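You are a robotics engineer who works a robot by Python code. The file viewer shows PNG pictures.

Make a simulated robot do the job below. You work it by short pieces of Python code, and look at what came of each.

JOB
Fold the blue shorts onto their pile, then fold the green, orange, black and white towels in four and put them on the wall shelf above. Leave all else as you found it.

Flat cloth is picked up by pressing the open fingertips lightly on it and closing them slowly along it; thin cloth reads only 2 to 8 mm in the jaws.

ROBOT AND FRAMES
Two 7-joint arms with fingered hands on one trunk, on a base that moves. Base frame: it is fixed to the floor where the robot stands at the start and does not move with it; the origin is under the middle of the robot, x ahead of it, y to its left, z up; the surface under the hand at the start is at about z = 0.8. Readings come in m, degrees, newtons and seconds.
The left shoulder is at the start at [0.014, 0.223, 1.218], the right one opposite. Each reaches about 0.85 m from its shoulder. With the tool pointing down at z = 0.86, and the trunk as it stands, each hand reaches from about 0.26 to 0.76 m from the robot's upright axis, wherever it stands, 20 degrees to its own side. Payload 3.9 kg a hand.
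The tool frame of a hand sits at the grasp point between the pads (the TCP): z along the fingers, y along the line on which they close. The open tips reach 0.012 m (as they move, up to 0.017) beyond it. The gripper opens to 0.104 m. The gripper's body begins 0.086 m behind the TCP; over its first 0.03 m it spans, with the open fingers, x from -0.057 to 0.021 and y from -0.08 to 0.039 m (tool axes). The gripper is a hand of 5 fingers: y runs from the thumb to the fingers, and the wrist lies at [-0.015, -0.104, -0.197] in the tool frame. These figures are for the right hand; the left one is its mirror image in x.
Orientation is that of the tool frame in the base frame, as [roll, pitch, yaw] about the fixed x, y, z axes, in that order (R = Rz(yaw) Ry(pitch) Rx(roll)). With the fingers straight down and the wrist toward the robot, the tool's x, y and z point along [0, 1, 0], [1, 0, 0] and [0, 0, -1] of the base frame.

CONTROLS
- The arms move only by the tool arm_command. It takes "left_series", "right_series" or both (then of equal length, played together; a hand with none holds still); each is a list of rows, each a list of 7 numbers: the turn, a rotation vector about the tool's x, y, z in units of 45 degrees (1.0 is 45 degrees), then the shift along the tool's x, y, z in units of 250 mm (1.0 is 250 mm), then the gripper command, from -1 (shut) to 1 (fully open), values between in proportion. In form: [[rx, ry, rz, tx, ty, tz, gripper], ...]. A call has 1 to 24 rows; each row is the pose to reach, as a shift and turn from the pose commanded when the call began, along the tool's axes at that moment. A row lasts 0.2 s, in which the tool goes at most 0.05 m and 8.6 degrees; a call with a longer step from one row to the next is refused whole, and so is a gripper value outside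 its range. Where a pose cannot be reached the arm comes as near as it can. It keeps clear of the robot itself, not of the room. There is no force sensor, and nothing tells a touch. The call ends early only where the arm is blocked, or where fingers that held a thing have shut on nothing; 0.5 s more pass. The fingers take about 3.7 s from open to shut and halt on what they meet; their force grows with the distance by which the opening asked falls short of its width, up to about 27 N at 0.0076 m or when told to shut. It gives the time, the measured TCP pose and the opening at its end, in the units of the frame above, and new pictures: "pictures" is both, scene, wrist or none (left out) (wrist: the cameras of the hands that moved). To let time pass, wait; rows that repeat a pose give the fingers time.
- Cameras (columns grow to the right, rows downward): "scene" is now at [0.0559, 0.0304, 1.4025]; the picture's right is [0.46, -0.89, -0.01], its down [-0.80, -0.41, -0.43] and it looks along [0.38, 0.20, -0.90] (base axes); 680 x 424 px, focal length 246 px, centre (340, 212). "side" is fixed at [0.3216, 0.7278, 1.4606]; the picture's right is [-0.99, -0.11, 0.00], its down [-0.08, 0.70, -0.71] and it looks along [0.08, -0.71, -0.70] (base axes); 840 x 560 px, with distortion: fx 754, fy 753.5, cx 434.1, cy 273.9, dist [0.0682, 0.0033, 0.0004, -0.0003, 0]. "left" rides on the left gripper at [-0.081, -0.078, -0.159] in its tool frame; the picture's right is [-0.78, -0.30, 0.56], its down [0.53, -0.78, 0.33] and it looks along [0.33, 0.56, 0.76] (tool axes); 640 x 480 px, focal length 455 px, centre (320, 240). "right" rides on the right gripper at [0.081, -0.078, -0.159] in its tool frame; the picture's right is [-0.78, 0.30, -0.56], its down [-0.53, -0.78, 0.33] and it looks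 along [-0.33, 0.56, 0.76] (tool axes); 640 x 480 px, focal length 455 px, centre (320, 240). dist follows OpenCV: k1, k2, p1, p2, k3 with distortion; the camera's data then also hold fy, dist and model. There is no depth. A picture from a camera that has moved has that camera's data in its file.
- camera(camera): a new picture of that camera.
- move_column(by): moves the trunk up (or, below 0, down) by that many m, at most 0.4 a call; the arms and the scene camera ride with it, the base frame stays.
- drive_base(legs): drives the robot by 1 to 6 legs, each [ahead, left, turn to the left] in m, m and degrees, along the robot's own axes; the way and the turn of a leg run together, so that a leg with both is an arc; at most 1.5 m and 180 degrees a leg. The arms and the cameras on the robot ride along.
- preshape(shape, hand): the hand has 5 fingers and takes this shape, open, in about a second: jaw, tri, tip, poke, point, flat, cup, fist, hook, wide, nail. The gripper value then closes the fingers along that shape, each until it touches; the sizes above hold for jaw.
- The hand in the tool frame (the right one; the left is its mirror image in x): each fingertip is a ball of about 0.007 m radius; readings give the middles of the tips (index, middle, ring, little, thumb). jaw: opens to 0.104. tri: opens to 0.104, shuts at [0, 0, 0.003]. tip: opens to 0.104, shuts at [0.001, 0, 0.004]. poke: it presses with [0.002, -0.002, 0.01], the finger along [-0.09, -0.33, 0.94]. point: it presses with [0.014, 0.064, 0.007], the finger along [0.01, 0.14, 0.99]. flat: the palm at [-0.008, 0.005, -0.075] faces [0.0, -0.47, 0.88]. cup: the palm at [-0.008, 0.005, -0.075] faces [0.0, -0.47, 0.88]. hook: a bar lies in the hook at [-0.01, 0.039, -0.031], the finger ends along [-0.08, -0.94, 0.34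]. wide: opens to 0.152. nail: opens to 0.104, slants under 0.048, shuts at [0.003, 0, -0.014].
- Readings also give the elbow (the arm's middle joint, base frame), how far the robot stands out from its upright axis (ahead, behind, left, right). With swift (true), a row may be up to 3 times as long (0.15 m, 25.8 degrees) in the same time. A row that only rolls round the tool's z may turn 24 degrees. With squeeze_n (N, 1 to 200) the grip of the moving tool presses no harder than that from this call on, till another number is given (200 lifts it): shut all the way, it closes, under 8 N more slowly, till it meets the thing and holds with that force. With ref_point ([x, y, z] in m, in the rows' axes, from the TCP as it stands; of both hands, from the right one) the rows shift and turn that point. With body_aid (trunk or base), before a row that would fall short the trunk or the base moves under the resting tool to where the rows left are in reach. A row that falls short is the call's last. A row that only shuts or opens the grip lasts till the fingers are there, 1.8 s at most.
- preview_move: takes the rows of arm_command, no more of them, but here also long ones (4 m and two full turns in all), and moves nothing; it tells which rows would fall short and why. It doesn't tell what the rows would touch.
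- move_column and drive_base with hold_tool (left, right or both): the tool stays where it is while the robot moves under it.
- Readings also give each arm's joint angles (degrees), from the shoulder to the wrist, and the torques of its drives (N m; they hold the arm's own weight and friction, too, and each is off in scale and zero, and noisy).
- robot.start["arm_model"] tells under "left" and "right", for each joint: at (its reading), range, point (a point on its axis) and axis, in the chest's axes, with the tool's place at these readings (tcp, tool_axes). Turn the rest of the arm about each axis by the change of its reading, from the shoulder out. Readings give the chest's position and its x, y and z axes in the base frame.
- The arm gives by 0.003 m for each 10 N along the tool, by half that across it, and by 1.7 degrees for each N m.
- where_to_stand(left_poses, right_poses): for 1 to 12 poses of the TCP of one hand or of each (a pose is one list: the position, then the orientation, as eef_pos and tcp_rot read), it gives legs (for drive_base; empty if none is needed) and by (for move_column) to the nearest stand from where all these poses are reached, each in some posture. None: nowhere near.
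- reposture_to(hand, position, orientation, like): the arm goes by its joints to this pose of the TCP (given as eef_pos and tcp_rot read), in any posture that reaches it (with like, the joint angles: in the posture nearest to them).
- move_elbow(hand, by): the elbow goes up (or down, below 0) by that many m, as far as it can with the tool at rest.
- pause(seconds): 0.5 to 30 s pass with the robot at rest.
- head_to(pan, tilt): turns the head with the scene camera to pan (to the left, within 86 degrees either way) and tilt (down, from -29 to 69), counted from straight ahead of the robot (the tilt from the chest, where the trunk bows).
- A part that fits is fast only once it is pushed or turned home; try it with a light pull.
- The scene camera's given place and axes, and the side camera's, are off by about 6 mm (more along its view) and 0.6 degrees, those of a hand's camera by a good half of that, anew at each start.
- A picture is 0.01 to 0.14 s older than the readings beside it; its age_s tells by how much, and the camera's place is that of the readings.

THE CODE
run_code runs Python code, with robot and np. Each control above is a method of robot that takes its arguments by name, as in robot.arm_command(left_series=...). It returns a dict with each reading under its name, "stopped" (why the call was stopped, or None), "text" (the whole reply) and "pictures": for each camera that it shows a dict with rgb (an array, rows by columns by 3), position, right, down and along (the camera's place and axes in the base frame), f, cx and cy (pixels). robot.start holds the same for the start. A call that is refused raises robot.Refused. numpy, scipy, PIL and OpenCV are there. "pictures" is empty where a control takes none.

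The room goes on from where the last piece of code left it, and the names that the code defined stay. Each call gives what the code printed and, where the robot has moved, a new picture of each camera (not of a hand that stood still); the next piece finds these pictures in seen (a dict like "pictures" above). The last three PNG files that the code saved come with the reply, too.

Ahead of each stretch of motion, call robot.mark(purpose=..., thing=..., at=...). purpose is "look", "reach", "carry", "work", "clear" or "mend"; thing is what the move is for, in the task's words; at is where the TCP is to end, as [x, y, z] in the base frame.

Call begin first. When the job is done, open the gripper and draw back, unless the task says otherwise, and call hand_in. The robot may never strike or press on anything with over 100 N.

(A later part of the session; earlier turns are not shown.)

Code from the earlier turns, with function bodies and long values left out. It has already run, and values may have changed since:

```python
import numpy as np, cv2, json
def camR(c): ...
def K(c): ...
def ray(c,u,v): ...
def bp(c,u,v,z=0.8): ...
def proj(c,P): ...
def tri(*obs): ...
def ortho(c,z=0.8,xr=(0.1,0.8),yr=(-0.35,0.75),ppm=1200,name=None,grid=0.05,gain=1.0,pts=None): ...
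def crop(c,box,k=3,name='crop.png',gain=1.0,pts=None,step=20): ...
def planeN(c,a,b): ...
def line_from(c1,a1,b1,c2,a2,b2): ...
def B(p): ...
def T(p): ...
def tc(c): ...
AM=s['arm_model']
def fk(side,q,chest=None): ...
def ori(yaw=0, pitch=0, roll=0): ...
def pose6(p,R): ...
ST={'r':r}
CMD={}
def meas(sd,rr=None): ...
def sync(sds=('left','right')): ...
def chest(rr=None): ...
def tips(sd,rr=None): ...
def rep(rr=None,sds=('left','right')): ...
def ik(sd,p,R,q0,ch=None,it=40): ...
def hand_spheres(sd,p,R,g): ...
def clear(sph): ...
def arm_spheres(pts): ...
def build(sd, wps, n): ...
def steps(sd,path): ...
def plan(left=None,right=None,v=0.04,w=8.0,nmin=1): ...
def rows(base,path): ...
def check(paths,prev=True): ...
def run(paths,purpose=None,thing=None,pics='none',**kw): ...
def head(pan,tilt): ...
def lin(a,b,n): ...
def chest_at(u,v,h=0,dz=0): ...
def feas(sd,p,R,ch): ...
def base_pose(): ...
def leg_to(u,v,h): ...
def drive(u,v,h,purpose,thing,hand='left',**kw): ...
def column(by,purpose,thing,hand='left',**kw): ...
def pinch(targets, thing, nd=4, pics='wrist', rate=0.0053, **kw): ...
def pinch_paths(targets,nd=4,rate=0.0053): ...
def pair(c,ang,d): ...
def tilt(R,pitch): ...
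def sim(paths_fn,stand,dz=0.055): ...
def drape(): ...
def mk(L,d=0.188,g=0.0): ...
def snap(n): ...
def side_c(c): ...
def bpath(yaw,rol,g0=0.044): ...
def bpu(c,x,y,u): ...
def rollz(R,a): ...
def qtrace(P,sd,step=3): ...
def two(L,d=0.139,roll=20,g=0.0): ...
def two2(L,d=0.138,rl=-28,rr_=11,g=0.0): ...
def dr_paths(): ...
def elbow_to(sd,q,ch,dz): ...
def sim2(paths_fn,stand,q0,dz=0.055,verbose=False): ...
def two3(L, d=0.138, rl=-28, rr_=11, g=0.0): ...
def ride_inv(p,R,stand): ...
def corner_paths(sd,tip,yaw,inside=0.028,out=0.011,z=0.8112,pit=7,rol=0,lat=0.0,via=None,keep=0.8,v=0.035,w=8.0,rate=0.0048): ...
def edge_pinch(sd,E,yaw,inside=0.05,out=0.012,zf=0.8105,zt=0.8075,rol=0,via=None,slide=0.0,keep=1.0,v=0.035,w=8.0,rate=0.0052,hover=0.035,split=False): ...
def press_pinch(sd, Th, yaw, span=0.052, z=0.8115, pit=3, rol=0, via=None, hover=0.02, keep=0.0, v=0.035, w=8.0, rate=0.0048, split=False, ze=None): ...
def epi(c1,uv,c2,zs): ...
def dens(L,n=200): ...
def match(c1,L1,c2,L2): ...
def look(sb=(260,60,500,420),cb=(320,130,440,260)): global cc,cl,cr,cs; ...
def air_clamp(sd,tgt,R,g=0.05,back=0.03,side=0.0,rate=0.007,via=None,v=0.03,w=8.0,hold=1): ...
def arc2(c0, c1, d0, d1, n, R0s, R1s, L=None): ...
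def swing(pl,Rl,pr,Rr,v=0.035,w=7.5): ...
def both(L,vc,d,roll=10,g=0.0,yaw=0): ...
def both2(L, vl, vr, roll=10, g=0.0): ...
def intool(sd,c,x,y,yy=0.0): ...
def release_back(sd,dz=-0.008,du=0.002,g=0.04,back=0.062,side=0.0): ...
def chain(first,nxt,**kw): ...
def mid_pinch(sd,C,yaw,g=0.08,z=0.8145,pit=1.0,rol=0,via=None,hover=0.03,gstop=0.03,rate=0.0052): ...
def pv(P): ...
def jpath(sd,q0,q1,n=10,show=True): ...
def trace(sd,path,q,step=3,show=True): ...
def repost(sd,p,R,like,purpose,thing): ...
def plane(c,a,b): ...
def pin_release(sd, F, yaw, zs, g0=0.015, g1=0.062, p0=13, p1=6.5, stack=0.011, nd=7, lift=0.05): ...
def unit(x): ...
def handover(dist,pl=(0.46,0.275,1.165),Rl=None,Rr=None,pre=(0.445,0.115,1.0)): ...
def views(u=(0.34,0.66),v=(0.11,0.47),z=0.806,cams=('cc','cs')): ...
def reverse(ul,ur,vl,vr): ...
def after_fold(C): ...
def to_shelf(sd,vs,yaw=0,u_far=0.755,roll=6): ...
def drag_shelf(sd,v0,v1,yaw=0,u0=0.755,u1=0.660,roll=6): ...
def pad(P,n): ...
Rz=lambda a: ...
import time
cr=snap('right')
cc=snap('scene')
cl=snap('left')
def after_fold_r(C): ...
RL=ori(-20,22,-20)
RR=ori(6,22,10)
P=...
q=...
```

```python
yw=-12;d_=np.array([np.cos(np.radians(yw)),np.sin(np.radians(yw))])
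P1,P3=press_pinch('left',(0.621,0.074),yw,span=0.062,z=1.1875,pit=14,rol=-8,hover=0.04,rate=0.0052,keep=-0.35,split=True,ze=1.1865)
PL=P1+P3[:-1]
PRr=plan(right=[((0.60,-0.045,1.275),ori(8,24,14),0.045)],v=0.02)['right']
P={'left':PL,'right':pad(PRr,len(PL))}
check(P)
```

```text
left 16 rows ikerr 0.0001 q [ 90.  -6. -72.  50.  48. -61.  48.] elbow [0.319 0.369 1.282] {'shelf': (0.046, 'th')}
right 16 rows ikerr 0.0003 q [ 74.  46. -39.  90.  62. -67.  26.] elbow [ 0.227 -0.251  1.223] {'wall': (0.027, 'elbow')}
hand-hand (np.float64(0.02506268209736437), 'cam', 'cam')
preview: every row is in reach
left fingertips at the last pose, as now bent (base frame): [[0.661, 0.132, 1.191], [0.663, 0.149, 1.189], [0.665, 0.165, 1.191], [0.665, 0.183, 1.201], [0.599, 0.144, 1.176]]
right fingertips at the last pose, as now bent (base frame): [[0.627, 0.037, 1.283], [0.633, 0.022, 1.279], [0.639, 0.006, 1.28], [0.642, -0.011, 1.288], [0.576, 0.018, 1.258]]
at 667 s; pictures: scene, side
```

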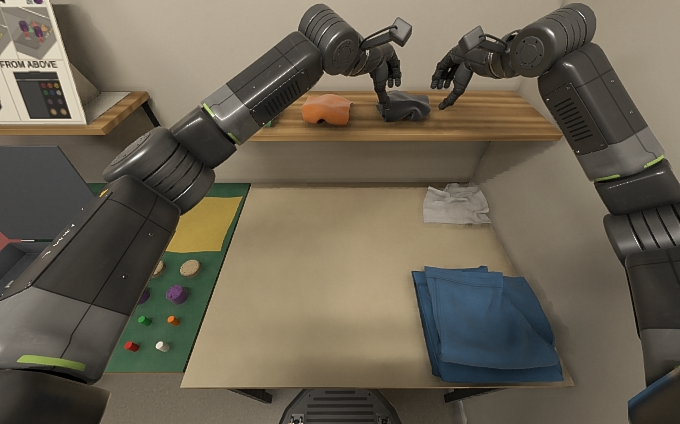

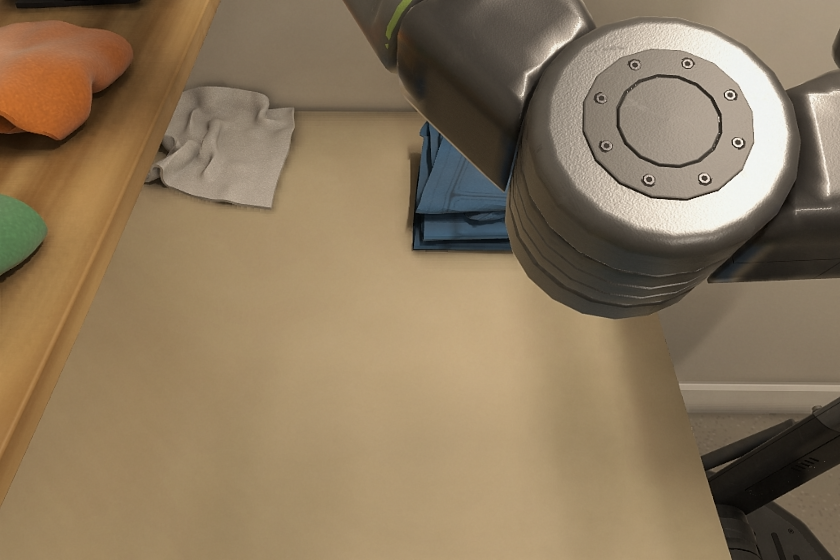

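```python
P1,P3=press_pinch('left',(0.621,0.073),-10,span=0.062,z=1.188,pit=14,rol=-8,hover=0.04,rate=0.0052,keep=-0.35,split=True,ze=1.1865)
PL=P1+P3[:-1]
PRr=plan(right=[((0.60,-0.028,1.30),ori(6,26,10),0.045)],v=0.02)['right']
P={'left':PL,'right':pad(PRr,len(PL))}
check(P,prev=False)
```

```text
left 16 rows ikerr 0.0001 q [ 90.  -6. -72.  50.  47. -62.  51.] elbow [0.318 0.366 1.283] {'shelf': (0.046, 'th')}
right 16 rows ikerr 0.0003 q [ 78.  43. -42.  93.  54. -71.  32.] elbow [ 0.241 -0.239  1.237] {'wall': (0.039, 'elbow')}
hand-hand (np.float64(0.00322611232268899), 'cam', 'cam')
at 667 s; pictures: none, as the robot has not moved
```

```python
PRr=plan(right=[((0.55,-0.01,1.25),ori(6,26,14),0.045),((0.48,0.03,1.20),ori(8,24,24),0.045),((0.45,0.06,1.14),ori(12,18,36),0.045)],v=0.03)['right']
PL=[CMD['left']]*2+P1+P3[:-1]
P={'left':PL,'right':pad(PRr,len(PL))}
check(P)
```

```text
left 18 rows ikerr 0.0001 q [ 90.  -6. -72.  50.  47. -62.  51.] elbow [0.318 0.366 1.283] {'shelf': (0.046, 'th')}
right 18 rows ikerr 0.0000 q [ 42.  58. -36. 121.  68. -46.  45.] elbow [ 0.131 -0.296  1.149] {'wall': (-0.018, 'elbow')}
hand-hand (np.float64(0.0241936344313944), 'cam', 'f')
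preview: every row is in reach
left fingertips at the last pose, as now bent (base frame): [[0.661, 0.133, 1.191], [0.663, 0.15, 1.189], [0.664, 0.166, 1.191], [0.664, 0.184, 1.201], [0.599, 0.143, 1.176]]
right fingertips at the last pose, as now bent (base frame): [[0.464, 0.127, 1.148], [0.473, 0.115, 1.139], [0.48, 0.102, 1.133], [0.488, 0.084, 1.134], [0.414, 0.104, 1.127]]
at 667 s; pictures: scene, side
```

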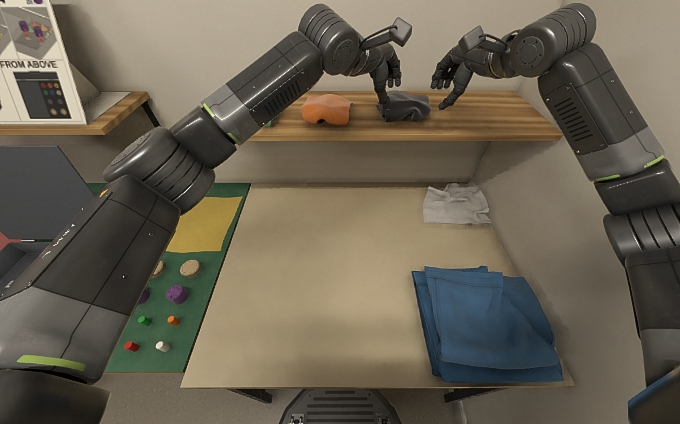

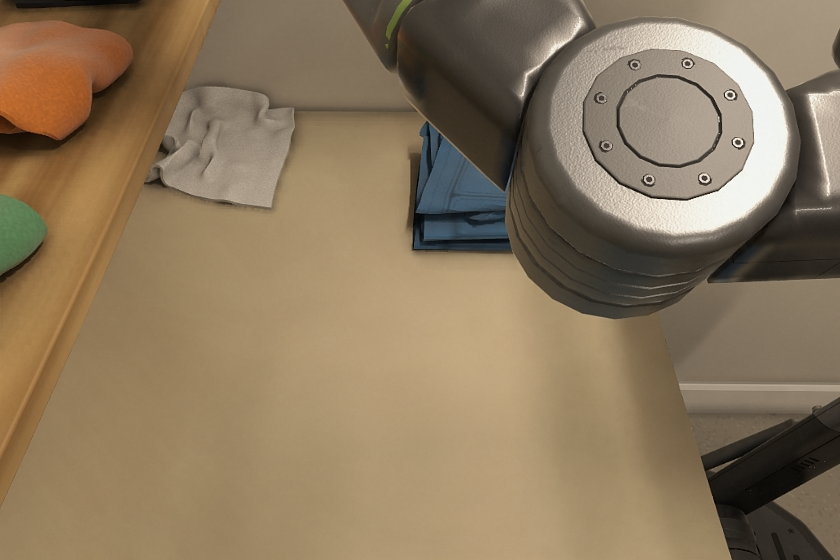

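```python
def sim(sd,path,q):
    vmin=9;m=999;out=[]
    rng=np.array(AM[sd]['range'])
    for p,R,g in path:
        q,e=ik(sd,p,R,q);el=fk(sd,q,chest())[2][3];vmin=min(vmin,el[1]);m=min(m,np.minimum(q-rng[:,0],rng[:,1]-q).min())
    return q.round(0),el.round(3),'vmin',round(vmin,3),'margin',round(m)
q0=np.array(ST['r']['right_joint angles'])
for dz in (0,-0.05,-0.08,-0.11,-0.14):
    q=elbow_to('right',q0,chest(),dz) if dz else q0
    print(dz,q.round(0),fk('right',q,chest())[2][3].round(3),sim('right',PRr,q))
# staying up, only moving a little
for W in ([((0.60,-0.05,1.30),ori(6,26,14),0.045)],[((0.615,-0.06,1.27),ori(4,24,12),0.045)],[((0.66,-0.07,1.28),ori(0,30,10),0.045)]):
    Pt=plan(right=W,v=0.02)['right']
    d=min((np.linalg.norm(a[0]-b[0])-a[1]-b[1],a[2],b[2]) for l,r_ in zip(PL,pad(Pt,len(PL))) for a in hand_spheres('left',*l) for b in hand_spheres('right',*r_))
    print(d,sim('right',Pt,q0),sim('right',Pt,elbow_to('right',q0,chest(),-0.08)))
```

```text
0 [ 75.  41. -44.  87.  54. -68.  30.] [ 0.247 -0.229  1.222] (array([ 42.,  58., -36., 121.,  68., -46.,  45.]), array([ 0.131, -0.296,  1.149]), 'vmin', np.float64(-0.296), 'margin', 22)
-0.05 [ 65.  29. -22.  87.  42. -79.  19.] [ 0.266 -0.177  1.171] (array([ 28.,  32.,  -7., 121.,  61., -73.,  30.]), array([ 0.143, -0.195,  1.038]), 'vmin', np.float64(-0.207), 'margin', 22)
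-0.08 [ 62.  13.  -2.  87.  26. -89.   4.] [ 0.285 -0.096  1.141] (array([ 29.,   3.,  12., 121.,  47., -98.,  12.]), array([ 0.171, -0.048,  1.   ]), 'vmin', np.float64(-0.097), 'margin', 15)
-0.11 [ 62.  10.   1.  87.  23. -90.   1.] [ 0.288 -0.081  1.14 ] (array([  30.,   -1.,   15.,  121.,   44., -102.,    9.]), array([ 0.176, -0.025,  1.002]), 'vmin', np.float64(-0.081), 'margin', 13)
-0.14 [ 62.  10.   1.  87.  23. -90.   1.] [ 0.288 -0.081  1.14 ] (array([  30.,   -1.,   15.,  121.,   44., -102.,    9.]), array([ 0.176, -0.025,  1.002]), 'vmin', np.float64(-0.081), 'margin', 13)
(np.float64(0.04279840901033266), 'cam', 'cam') (array([ 76.,  46., -39.,  90.,  60., -68.,  28.]), array([ 0.229, -0.251,  1.232]), 'vmin', np.float64(-0.251), 'margin', 47) (array([ 64.,  15.,   3.,  90.,  31., -93.,   4.]), array([ 0.288, -0.11 ,  1.156]), 'vmin', np.float64(-0.11), 'margin', 22)
(np.float64(0.017359726064517536), 'cam', 'cam') (array([ 74.,  45., -41.,  88.,  57., -67.,  29.]), array([ 0.231, -0.247,  1.225]), 'vmin', np.float64(-0.247), 'margin', 47) (array([ 62.,  15.,   2.,  88.,  28., -90.,   3.]), array([ 0.283, -0.112,  1.146]), 'vmin', np.float64(-0.112), 'margin', 25)
(np.float64(-0.009330009221335596), 'cam', 'cam') (array([ 76.,  41., -43.,  82.,  48., -61.,  30.]), array([ 0.246, -0.23 ,  1.227]), 'vmin', np.float64(-0.23), 'margin', 49) (array([ 64.,  14.,  -0.,  82.,  22., -79.,   3.]), array([ 0.289, -0.105,  1.154]), 'vmin', np.float64(-0.105), 'margin', 28)
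at 667 s; pictures: none, as the robot has not moved
```

```python
robot.mark(purpose='mend',thing='black towel',at=[float(x) for x in B(PL[-1][0]).round(4)])
ST['r']=robot.move_elbow(hand='right',by=-0.05)
rep(sds=('right',))
P={'left':PL,'right':pad(PRr,len(PL))}
check(P,prev=False)
print(sim('right',PRr,np.array(ST['r']['right_joint angles'])))
```

```text
t 668.0 stopped None base [-0.0154  0.1982] 0.2 chest [-0.0441  0.1981  1.2746]
  right p [ 0.6254 -0.0268  1.2482] err [ 0.0004 -0.0018 -0.0018] rot err 0.4 gap 0.0452 elbow [ 0.2628 -0.1799  1.176 ]
    q [66.2, 30.0, -24.2, 86.8, 43.2, -78.1, 20.4] tq [16.53, 2.21, 4.49, 3.63, -0.21, 1.09, 0.03]
left 18 rows ikerr 0.0001 q [ 90.  -6. -72.  50.  47. -62.  51.] elbow [0.318 0.366 1.282] {'shelf': (0.046, 'th')}
right 18 rows ikerr 0.0000 q [ 29.  34.  -9. 121.  62. -71.  32.] elbow [ 0.142 -0.207  1.044] {'wall': (0.061, 'elbow')}
hand-hand (np.float64(0.0241936344313944), 'cam', 'f')
(array([ 29.,  34.,  -9., 121.,  62., -71.,  32.]), array([ 0.142, -0.207,  1.044]), 'vmin', np.float64(-0.217), 'margin', 22)
at 668 s; pictures: scene, side
```

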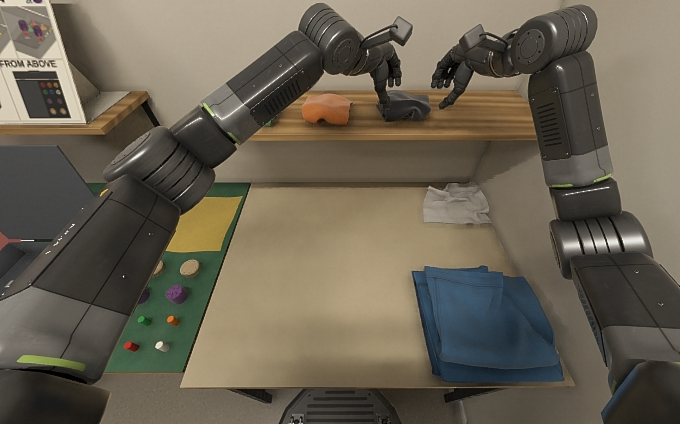

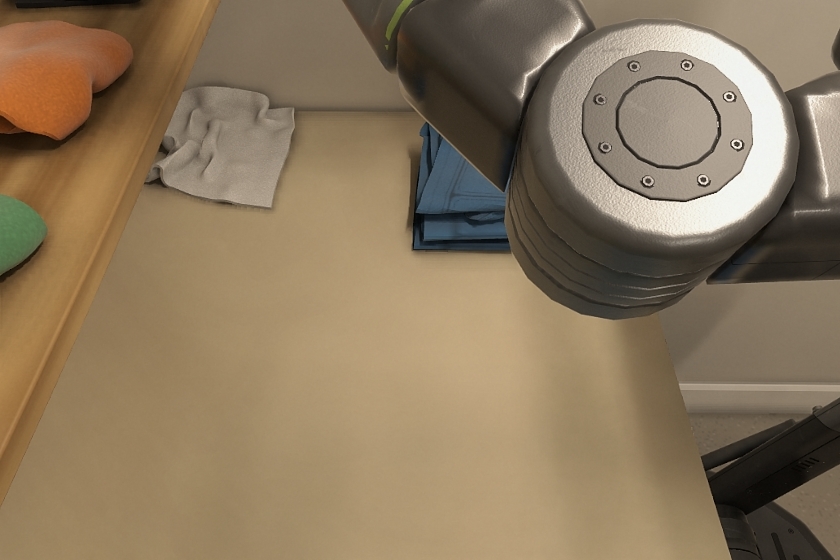

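```python
PRr=plan(right=[((0.55,-0.028,1.24),ori(6,26,12),0.045),((0.48,-0.005,1.18),ori(8,24,20),0.045),((0.45,0.05,1.125),ori(12,18,36),0.045)],v=0.03)['right']
P={'left':PL,'right':pad(PRr,len(PL))}
check(P,prev=False)
r_=sim('right',PRr,np.array(ST['r']['right_joint angles']));print(r_)
if r_[3]>-0.24:
    run(P,'mend','black towel',main='left',squeeze_n=12)
    rep();print(tips('left').round(4))
    look(sb=None,cb=(350,60,470,150))
    crop(cl,(200,120,640,480),2.4,'a.png',gain=1.9);
```

```text
left 18 rows ikerr 0.0001 q [ 90.  -6. -72.  50.  47. -62.  51.] elbow [0.318 0.366 1.282] {'shelf': (0.046, 'th')}
right 18 rows ikerr 0.0003 q [ 26.  36.  -8. 120.  63. -68.  29.] elbow [ 0.128 -0.215  1.042] {'wall': (0.041, 'elbow')}
hand-hand (np.float64(0.039859090897127636), 'cam', 'cam')
(array([ 26.,  36.,  -8., 120.,  63., -68.,  29.]), array([ 0.128, -0.215,  1.042]), 'vmin', np.float64(-0.237), 'margin', 22)
t 672.7 stopped None base [-0.0154  0.1982] 0.2 chest [-0.0457  0.1977  1.274 ]
  left p [0.6431 0.0667 1.1923] err [-0.0005 -0.0023  0.0058] rot err 0.5 gap 0.015 elbow [0.3134 0.371  1.317 ]
    q [97.3, -5.5, -86.4, 49.2, 58.8, -56.6, 55.6] tq [19.37, -0.54, 3.13, 0.29, 0.6, -0.72, -0.07]
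  right p [0.4502 0.0483 1.1241] err [ 0.0002 -0.0017 -0.0009] rot err 0.3 gap 0.0452 elbow [ 0.1259 -0.2141  1.043 ]
    q [25.6, 36.1, -7.9, 119.7, 63.5, -68.1, 29.0] tq [10.36, 4.48, 4.82, 3.9, 0.08, 1.06, -0.05]
[[0.6553 0.0577 1.1928]
 [0.6616 0.0739 1.1901]
 [0.6597 0.092  1.1902]
 [0.6612 0.1092 1.2011]
 [0.6344 0.0661 1.1892]]
at 673 s; pictures: scene, right, left, side, c.png, a.png
```

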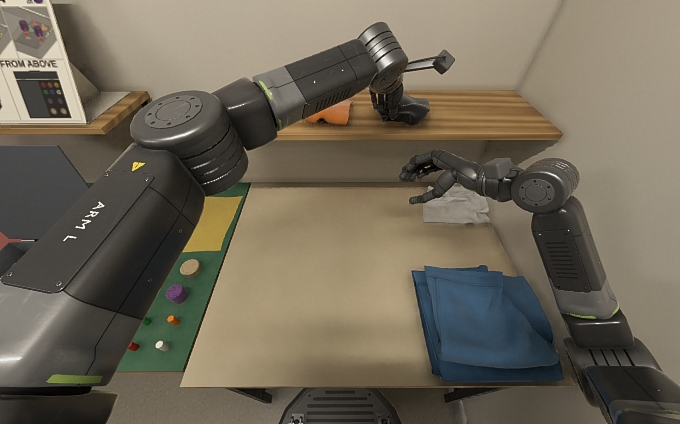

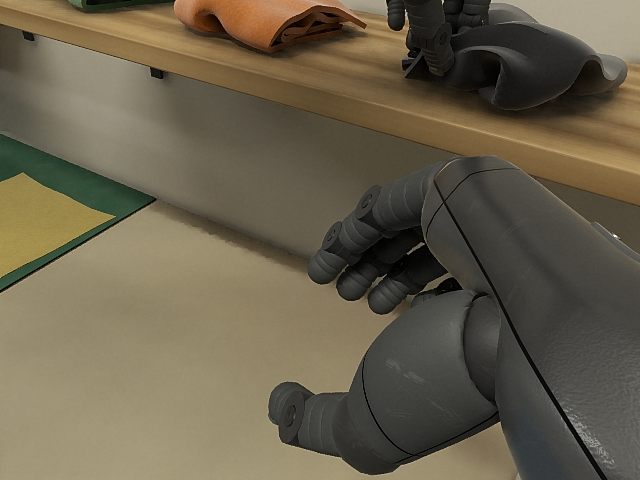

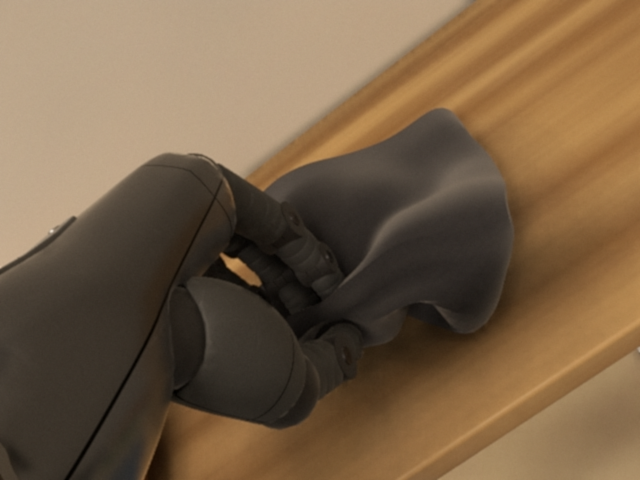

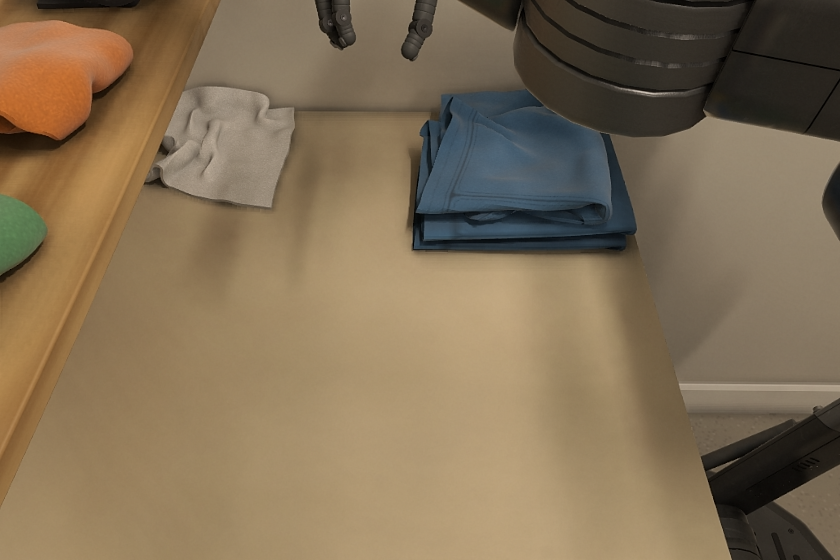

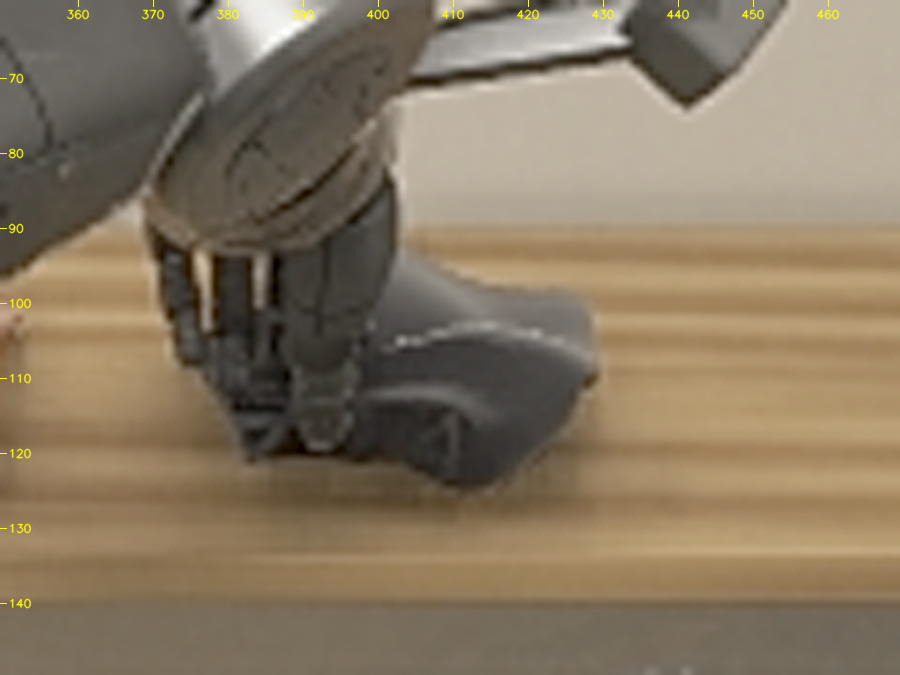

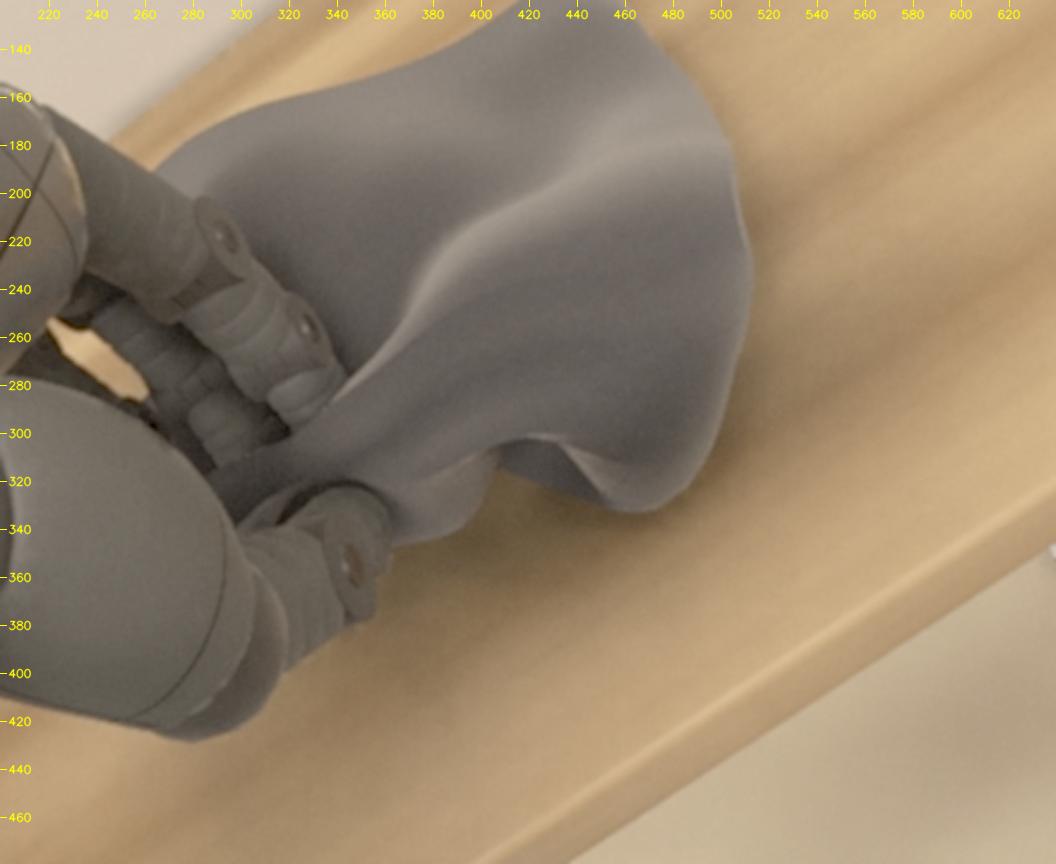

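```python
crop(cr,(380,0,640,130),4.5,'a.png',gain=2.0);
crop(cr,(60,0,380,90),4.0,'b.png',gain=1.5);
```

```text
at 673 s; pictures: a.png, b.png
```

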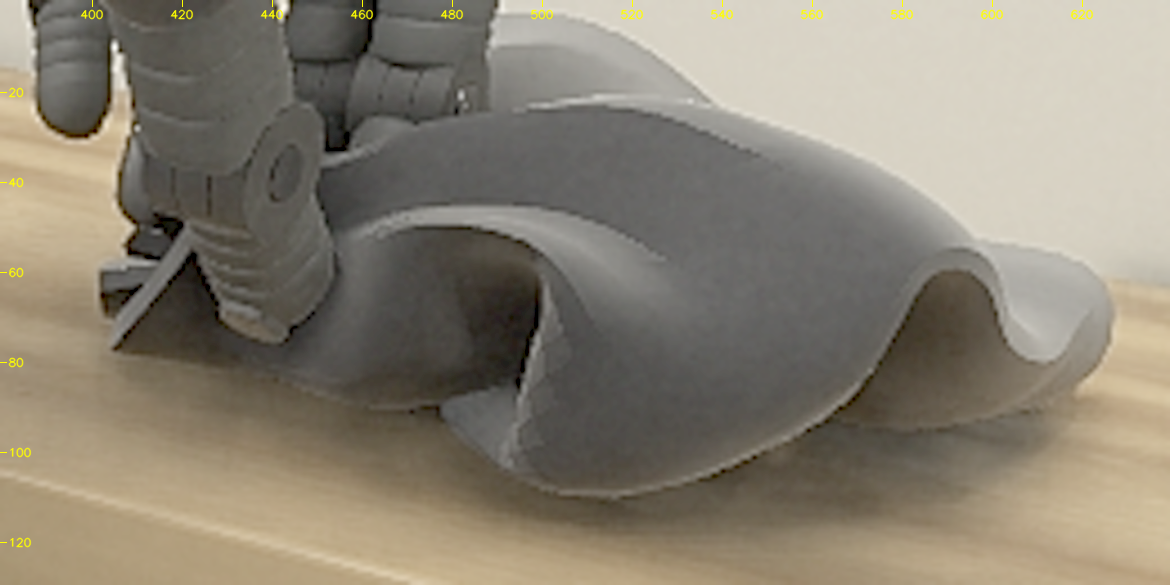

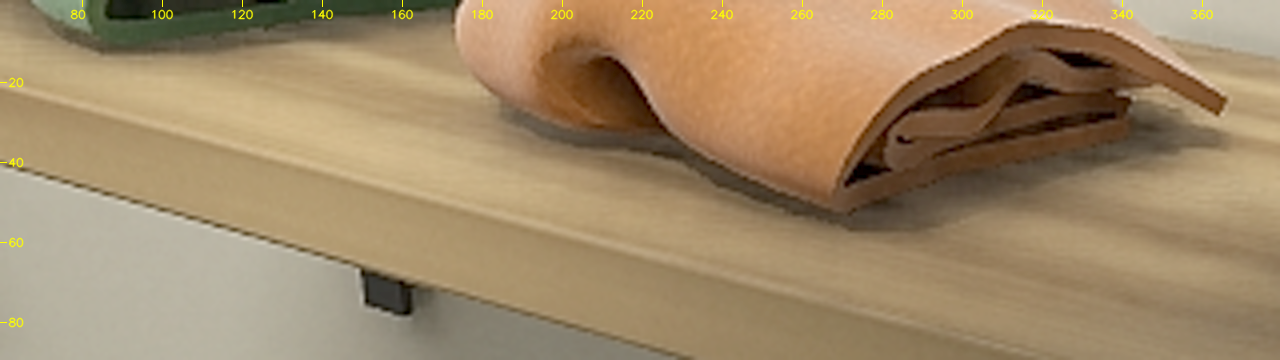

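```python
P=plan(left=[((0.642,0.072,1.22),ori(-12,18,-4),0.0),((0.645,0.078,1.27),ori(-14,24,6),0.0)],v=0.022)
check(P,prev=False)
run(P,'mend','black towel')
rep(sds=('left',))
time.sleep(0.5)
look(sb=None,cb=(350,30,470,150))
crop(cl,(200,120,640,480),2.4,'a.png',gain=1.9);
crop(cr,(380,0,640,130),4.5,'b.png',gain=2.0);
```

```text
left 5 rows ikerr 0.0003 q [106.  -7. -90.  52.  52. -61.  55.] elbow [0.304 0.363 1.362] {'shelf': (0.059, 'th')}
t 674.3 stopped None base [-0.0154  0.1982] 0.2 chest [-0.0453  0.1974  1.274 ]
  left p [0.6436 0.0753 1.2706] err [-0.0014 -0.0027  0.0006] rot err 0.4 gap 0.009 elbow [0.3045 0.364  1.359 ]
    q [105.1, -6.9, -88.3, 52.2, 51.1, -62.4, 54.4] tq [25.95, 2.03, 5.51, -1.45, -1.25, 0.99, 0.01]
at 675 s; pictures: scene, left, side, c.png, a.png, b.png
```

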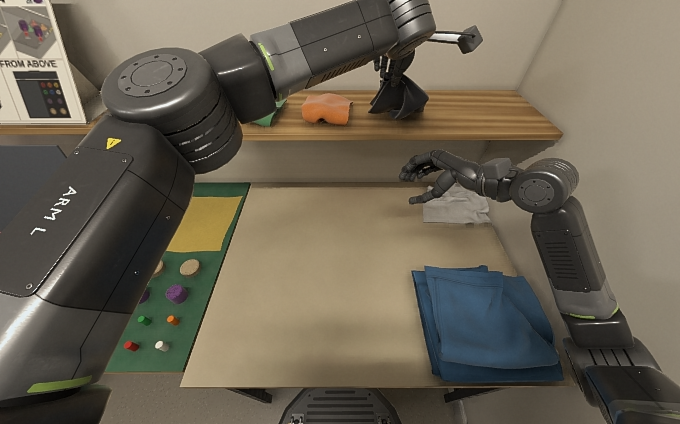

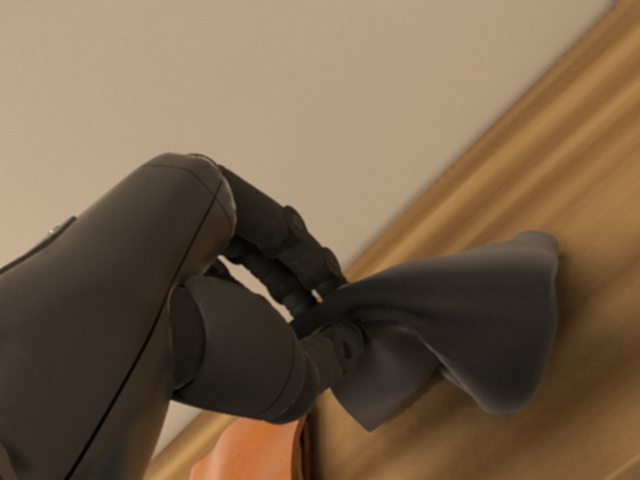

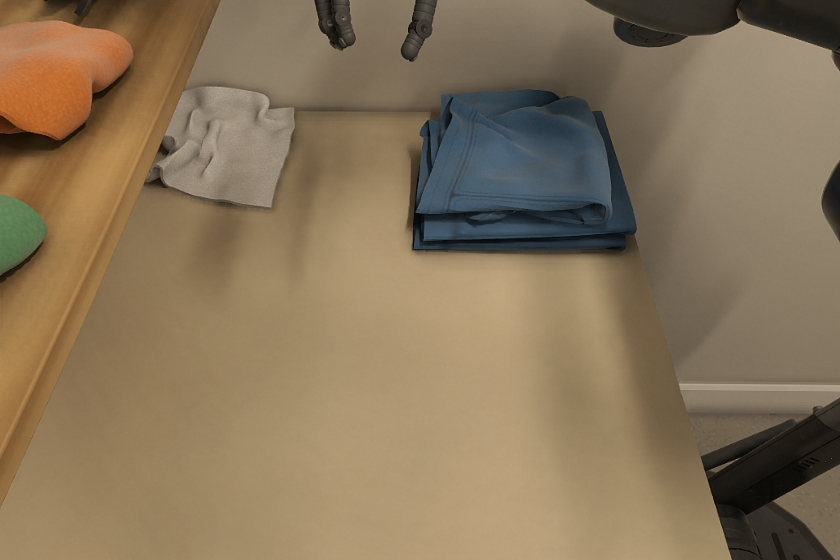

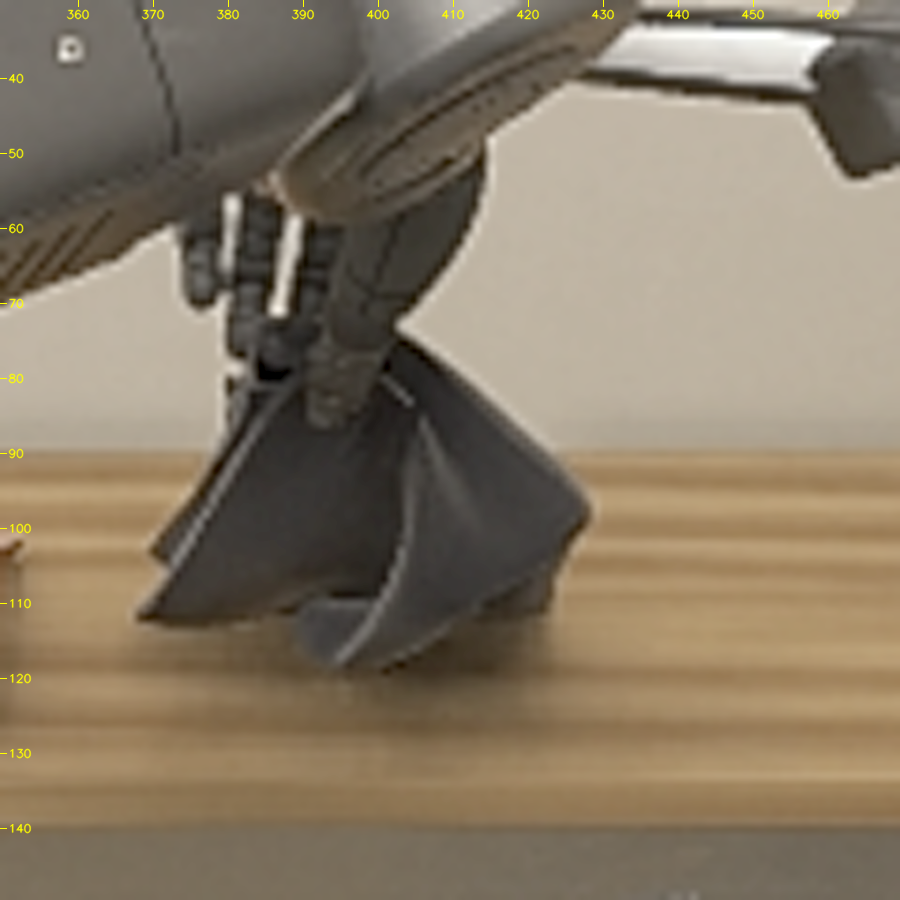

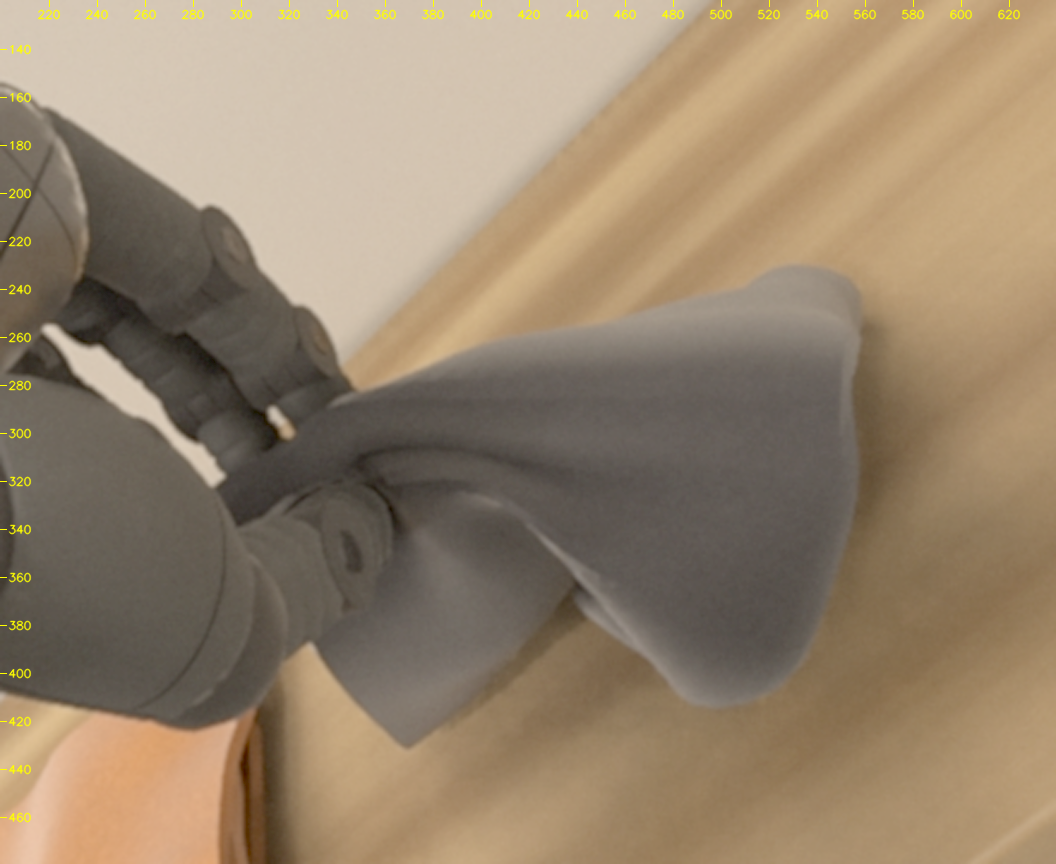

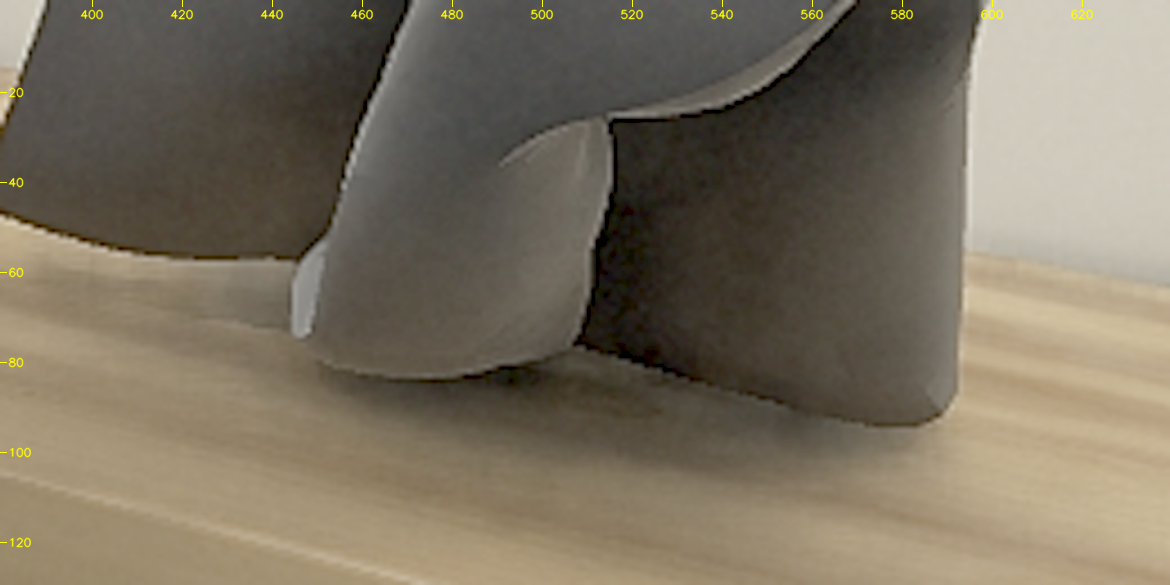

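```python
P=plan(left=[((0.625,0.085,1.325),ori(-15,30,2),0.0),((0.54,0.14,1.325),ori(-18,30,-4),0.0),((0.48,0.21,1.25),ori(-18,24,-6),0.0),((0.465,0.25,1.17),ori(-15,18,-6),0.0)],
       right=[((0.44,0.06,1.08),ori(14,12,48),0.045),((0.44,0.10,1.04),ori(15,5,62),0.045)],v=0.035)
check(P);qtrace(P,'left');print(sim('right',P['right'],np.array(ST['r']['right_joint angles'])))
```

```text
left 15 rows ikerr 0.0000 q [ 96.  41. -87. 122.  47. -68.  76.] elbow [0.252 0.62  1.303] {'cam': (0.024, 'elbow')}
right 15 rows ikerr 0.0002 q [ 18.  26.  -9. 102.  82. -64.  19.] elbow [ 0.105 -0.167  0.999] {'wall': (0.063, 'elbow'), 'pile': (0.058, 'elbow')}
hand-hand (np.float64(0.13966798390794907), 'cam', 'cam')
preview: every row is in reach
left fingertips at the last pose, as now bent (base frame): [[0.443, 0.293, 1.171], [0.445, 0.309, 1.169], [0.443, 0.327, 1.168], [0.443, 0.344, 1.18], [0.424, 0.3, 1.167]]
right fingertips at the last pose, as now bent (base frame): [[0.45, 0.167, 1.045], [0.455, 0.16, 1.03], [0.461, 0.151, 1.018], [0.47, 0.135, 1.01], [0.397, 0.142, 1.035]]
    [106, -5, -87, 54, 51, -62, 55]
    [108, 3, -85, 69, 49, -62, 61]
    [108, 20, -82, 96, 51, -66, 68]
    [104, 33, -82, 113, 51, -68, 72]
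    [99, 39, -85, 120, 49, -68, 75]
    [96, 41, -87, 122, 47, -68, 76]
(array([ 18.,  26.,  -9., 102.,  82., -64.,  19.]), array([ 0.105, -0.167,  0.999]), 'vmin', np.float64(-0.215), 'margin', 25)
at 675 s; pictures: scene, side
```

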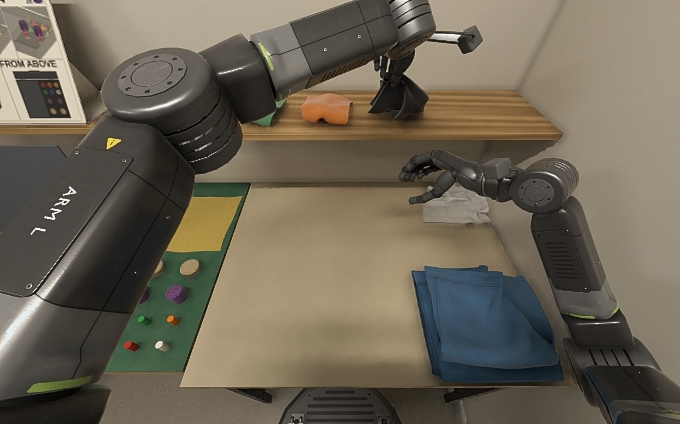

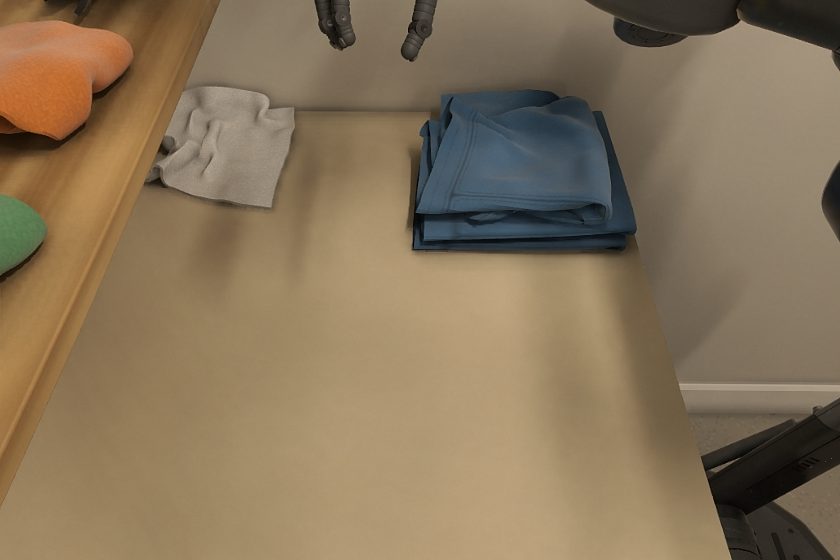

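```python
q0=np.array(ST['r']['left_joint angles']);sv=ST['r']
for dz in (-0.06,-0.1,-0.13):
    q=elbow_to('left',q0,chest(),dz);print(dz,q.round(0),fk('left',q,chest())[2][3].round(3))
    ST['r']=dict(sv);ST['r']['left_joint angles']=q
    check({'left':P['left']},prev=False);qtrace(P,'left',5)
    ST['r']=sv
```

```text
-0.06 [ 93. -10. -63.  52.  29. -71.  43.] [0.312 0.345 1.299]
left 15 rows ikerr 0.0000 q [ 66.  32. -53. 122.  39. -86.  56.] elbow [0.26  0.582 1.172] {}
    [93, -9, -62, 54, 29, -71, 43]
    [88, 8, -56, 88, 33, -80, 49]
    [75, 26, -51, 116, 40, -87, 54]
    [66, 32, -53, 122, 39, -86, 56]
-0.1 [ 84. -17. -42.  52.   9. -75.  32.] [0.304 0.314 1.258]
left 15 rows ikerr 0.0000 q [  48.   12.  -28.  122.   23. -101.   31.] elbow [0.245 0.479 1.073] {}
    [85, -16, -40, 54, 10, -75, 31]
    [75, -6, -35, 88, 15, -89, 31]
    [58, 6, -29, 116, 24, -102, 31]
    [48, 12, -28, 122, 23, -101, 31]
-0.13 [ 83. -17. -40.  52.   8. -75.  31.] [0.302 0.31  1.255]
left 15 rows ikerr 0.0000 q [  47.   10.  -26.  122.   21. -102.   29.] elbow [0.242 0.467 1.066] {}
    [84, -17, -39, 54, 8, -75, 30]
    [74, -7, -33, 88, 13, -89, 29]
    [57, 4, -27, 116, 22, -103, 29]
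    [47, 10, -26, 122, 21, -102, 29]
at 675 s; pictures: none, as the robot has not moved
```

```python
robot.mark(purpose='mend',thing='black towel',at=[float(x) for x in B(P['left'][-1][0]).round(4)])
ST['r']=robot.move_elbow(hand='left',by=-0.065)
rep(sds=('left',))
check(P,prev=False)
if ST['r']['left_finger_gap']>0.004:
    run(P,'mend','black towel',main='left')
    rep()
    time.sleep(1.0)
    look(sb=(220,80,480,360),cb=(270,150,380,260))
    crop(cr,(0,0,400,400),2.4,'b.png',gain=2.0);
```

```text
t 676.0 stopped None base [-0.0154  0.1982] 0.2 chest [-0.0451  0.1973  1.2752]
  left p [0.6436 0.0752 1.2707] err [-0.0014 -0.0028  0.0007] rot err 0.4 gap 0.008 elbow [0.3117 0.348  1.298 ]
    q [92.4, -10.1, -62.2, 52.3, 28.3, -71.3, 42.8] tq [26.29, -0.22, 5.08, 3.19, -1.17, 1.07, 0.03]
left 15 rows ikerr 0.0000 q [ 66.  32. -52. 122.  38. -87.  55.] elbow [0.26 0.58 1.17] {}
right 15 rows ikerr 0.0002 q [ 18.  26.  -9. 102.  82. -64.  19.] elbow [ 0.104 -0.167  1.   ] {'wall': (0.063, 'elbow'), 'pile': (0.059, 'elbow')}
hand-hand (np.float64(0.13966798390794907), 'cam', 'cam')
t 679.8 stopped None base [-0.0154  0.1982] 0.2 chest [-0.0459  0.1993  1.2746]
  left p [0.4637 0.2486 1.1704] err [-0.0013 -0.0014  0.0004] rot err 0.2 gap 0.0078 elbow [0.2612 0.6036 1.221 ]
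    q [76.7, 36.6, -64.8, 121.6, 42.4, -80.2, 63.8] tq [20.8, -0.56, 7.16, 0.18, -1.13, 0.82, 0.02]
  right p [0.4402 0.0997 1.0393] err [ 0.0002 -0.0003 -0.0007] rot err 0.2 gap 0.0452 elbow [ 0.1033 -0.1662  1.002 ]
    q [18.3, 26.5, -9.3, 102.0, 82.9, -63.9, 19.1] tq [10.14, 4.15, 3.9, 5.62, 0.7, 0.75, -0.06]
at 681 s; pictures: scene, right, left, side, a.png, c.png, b.png
```

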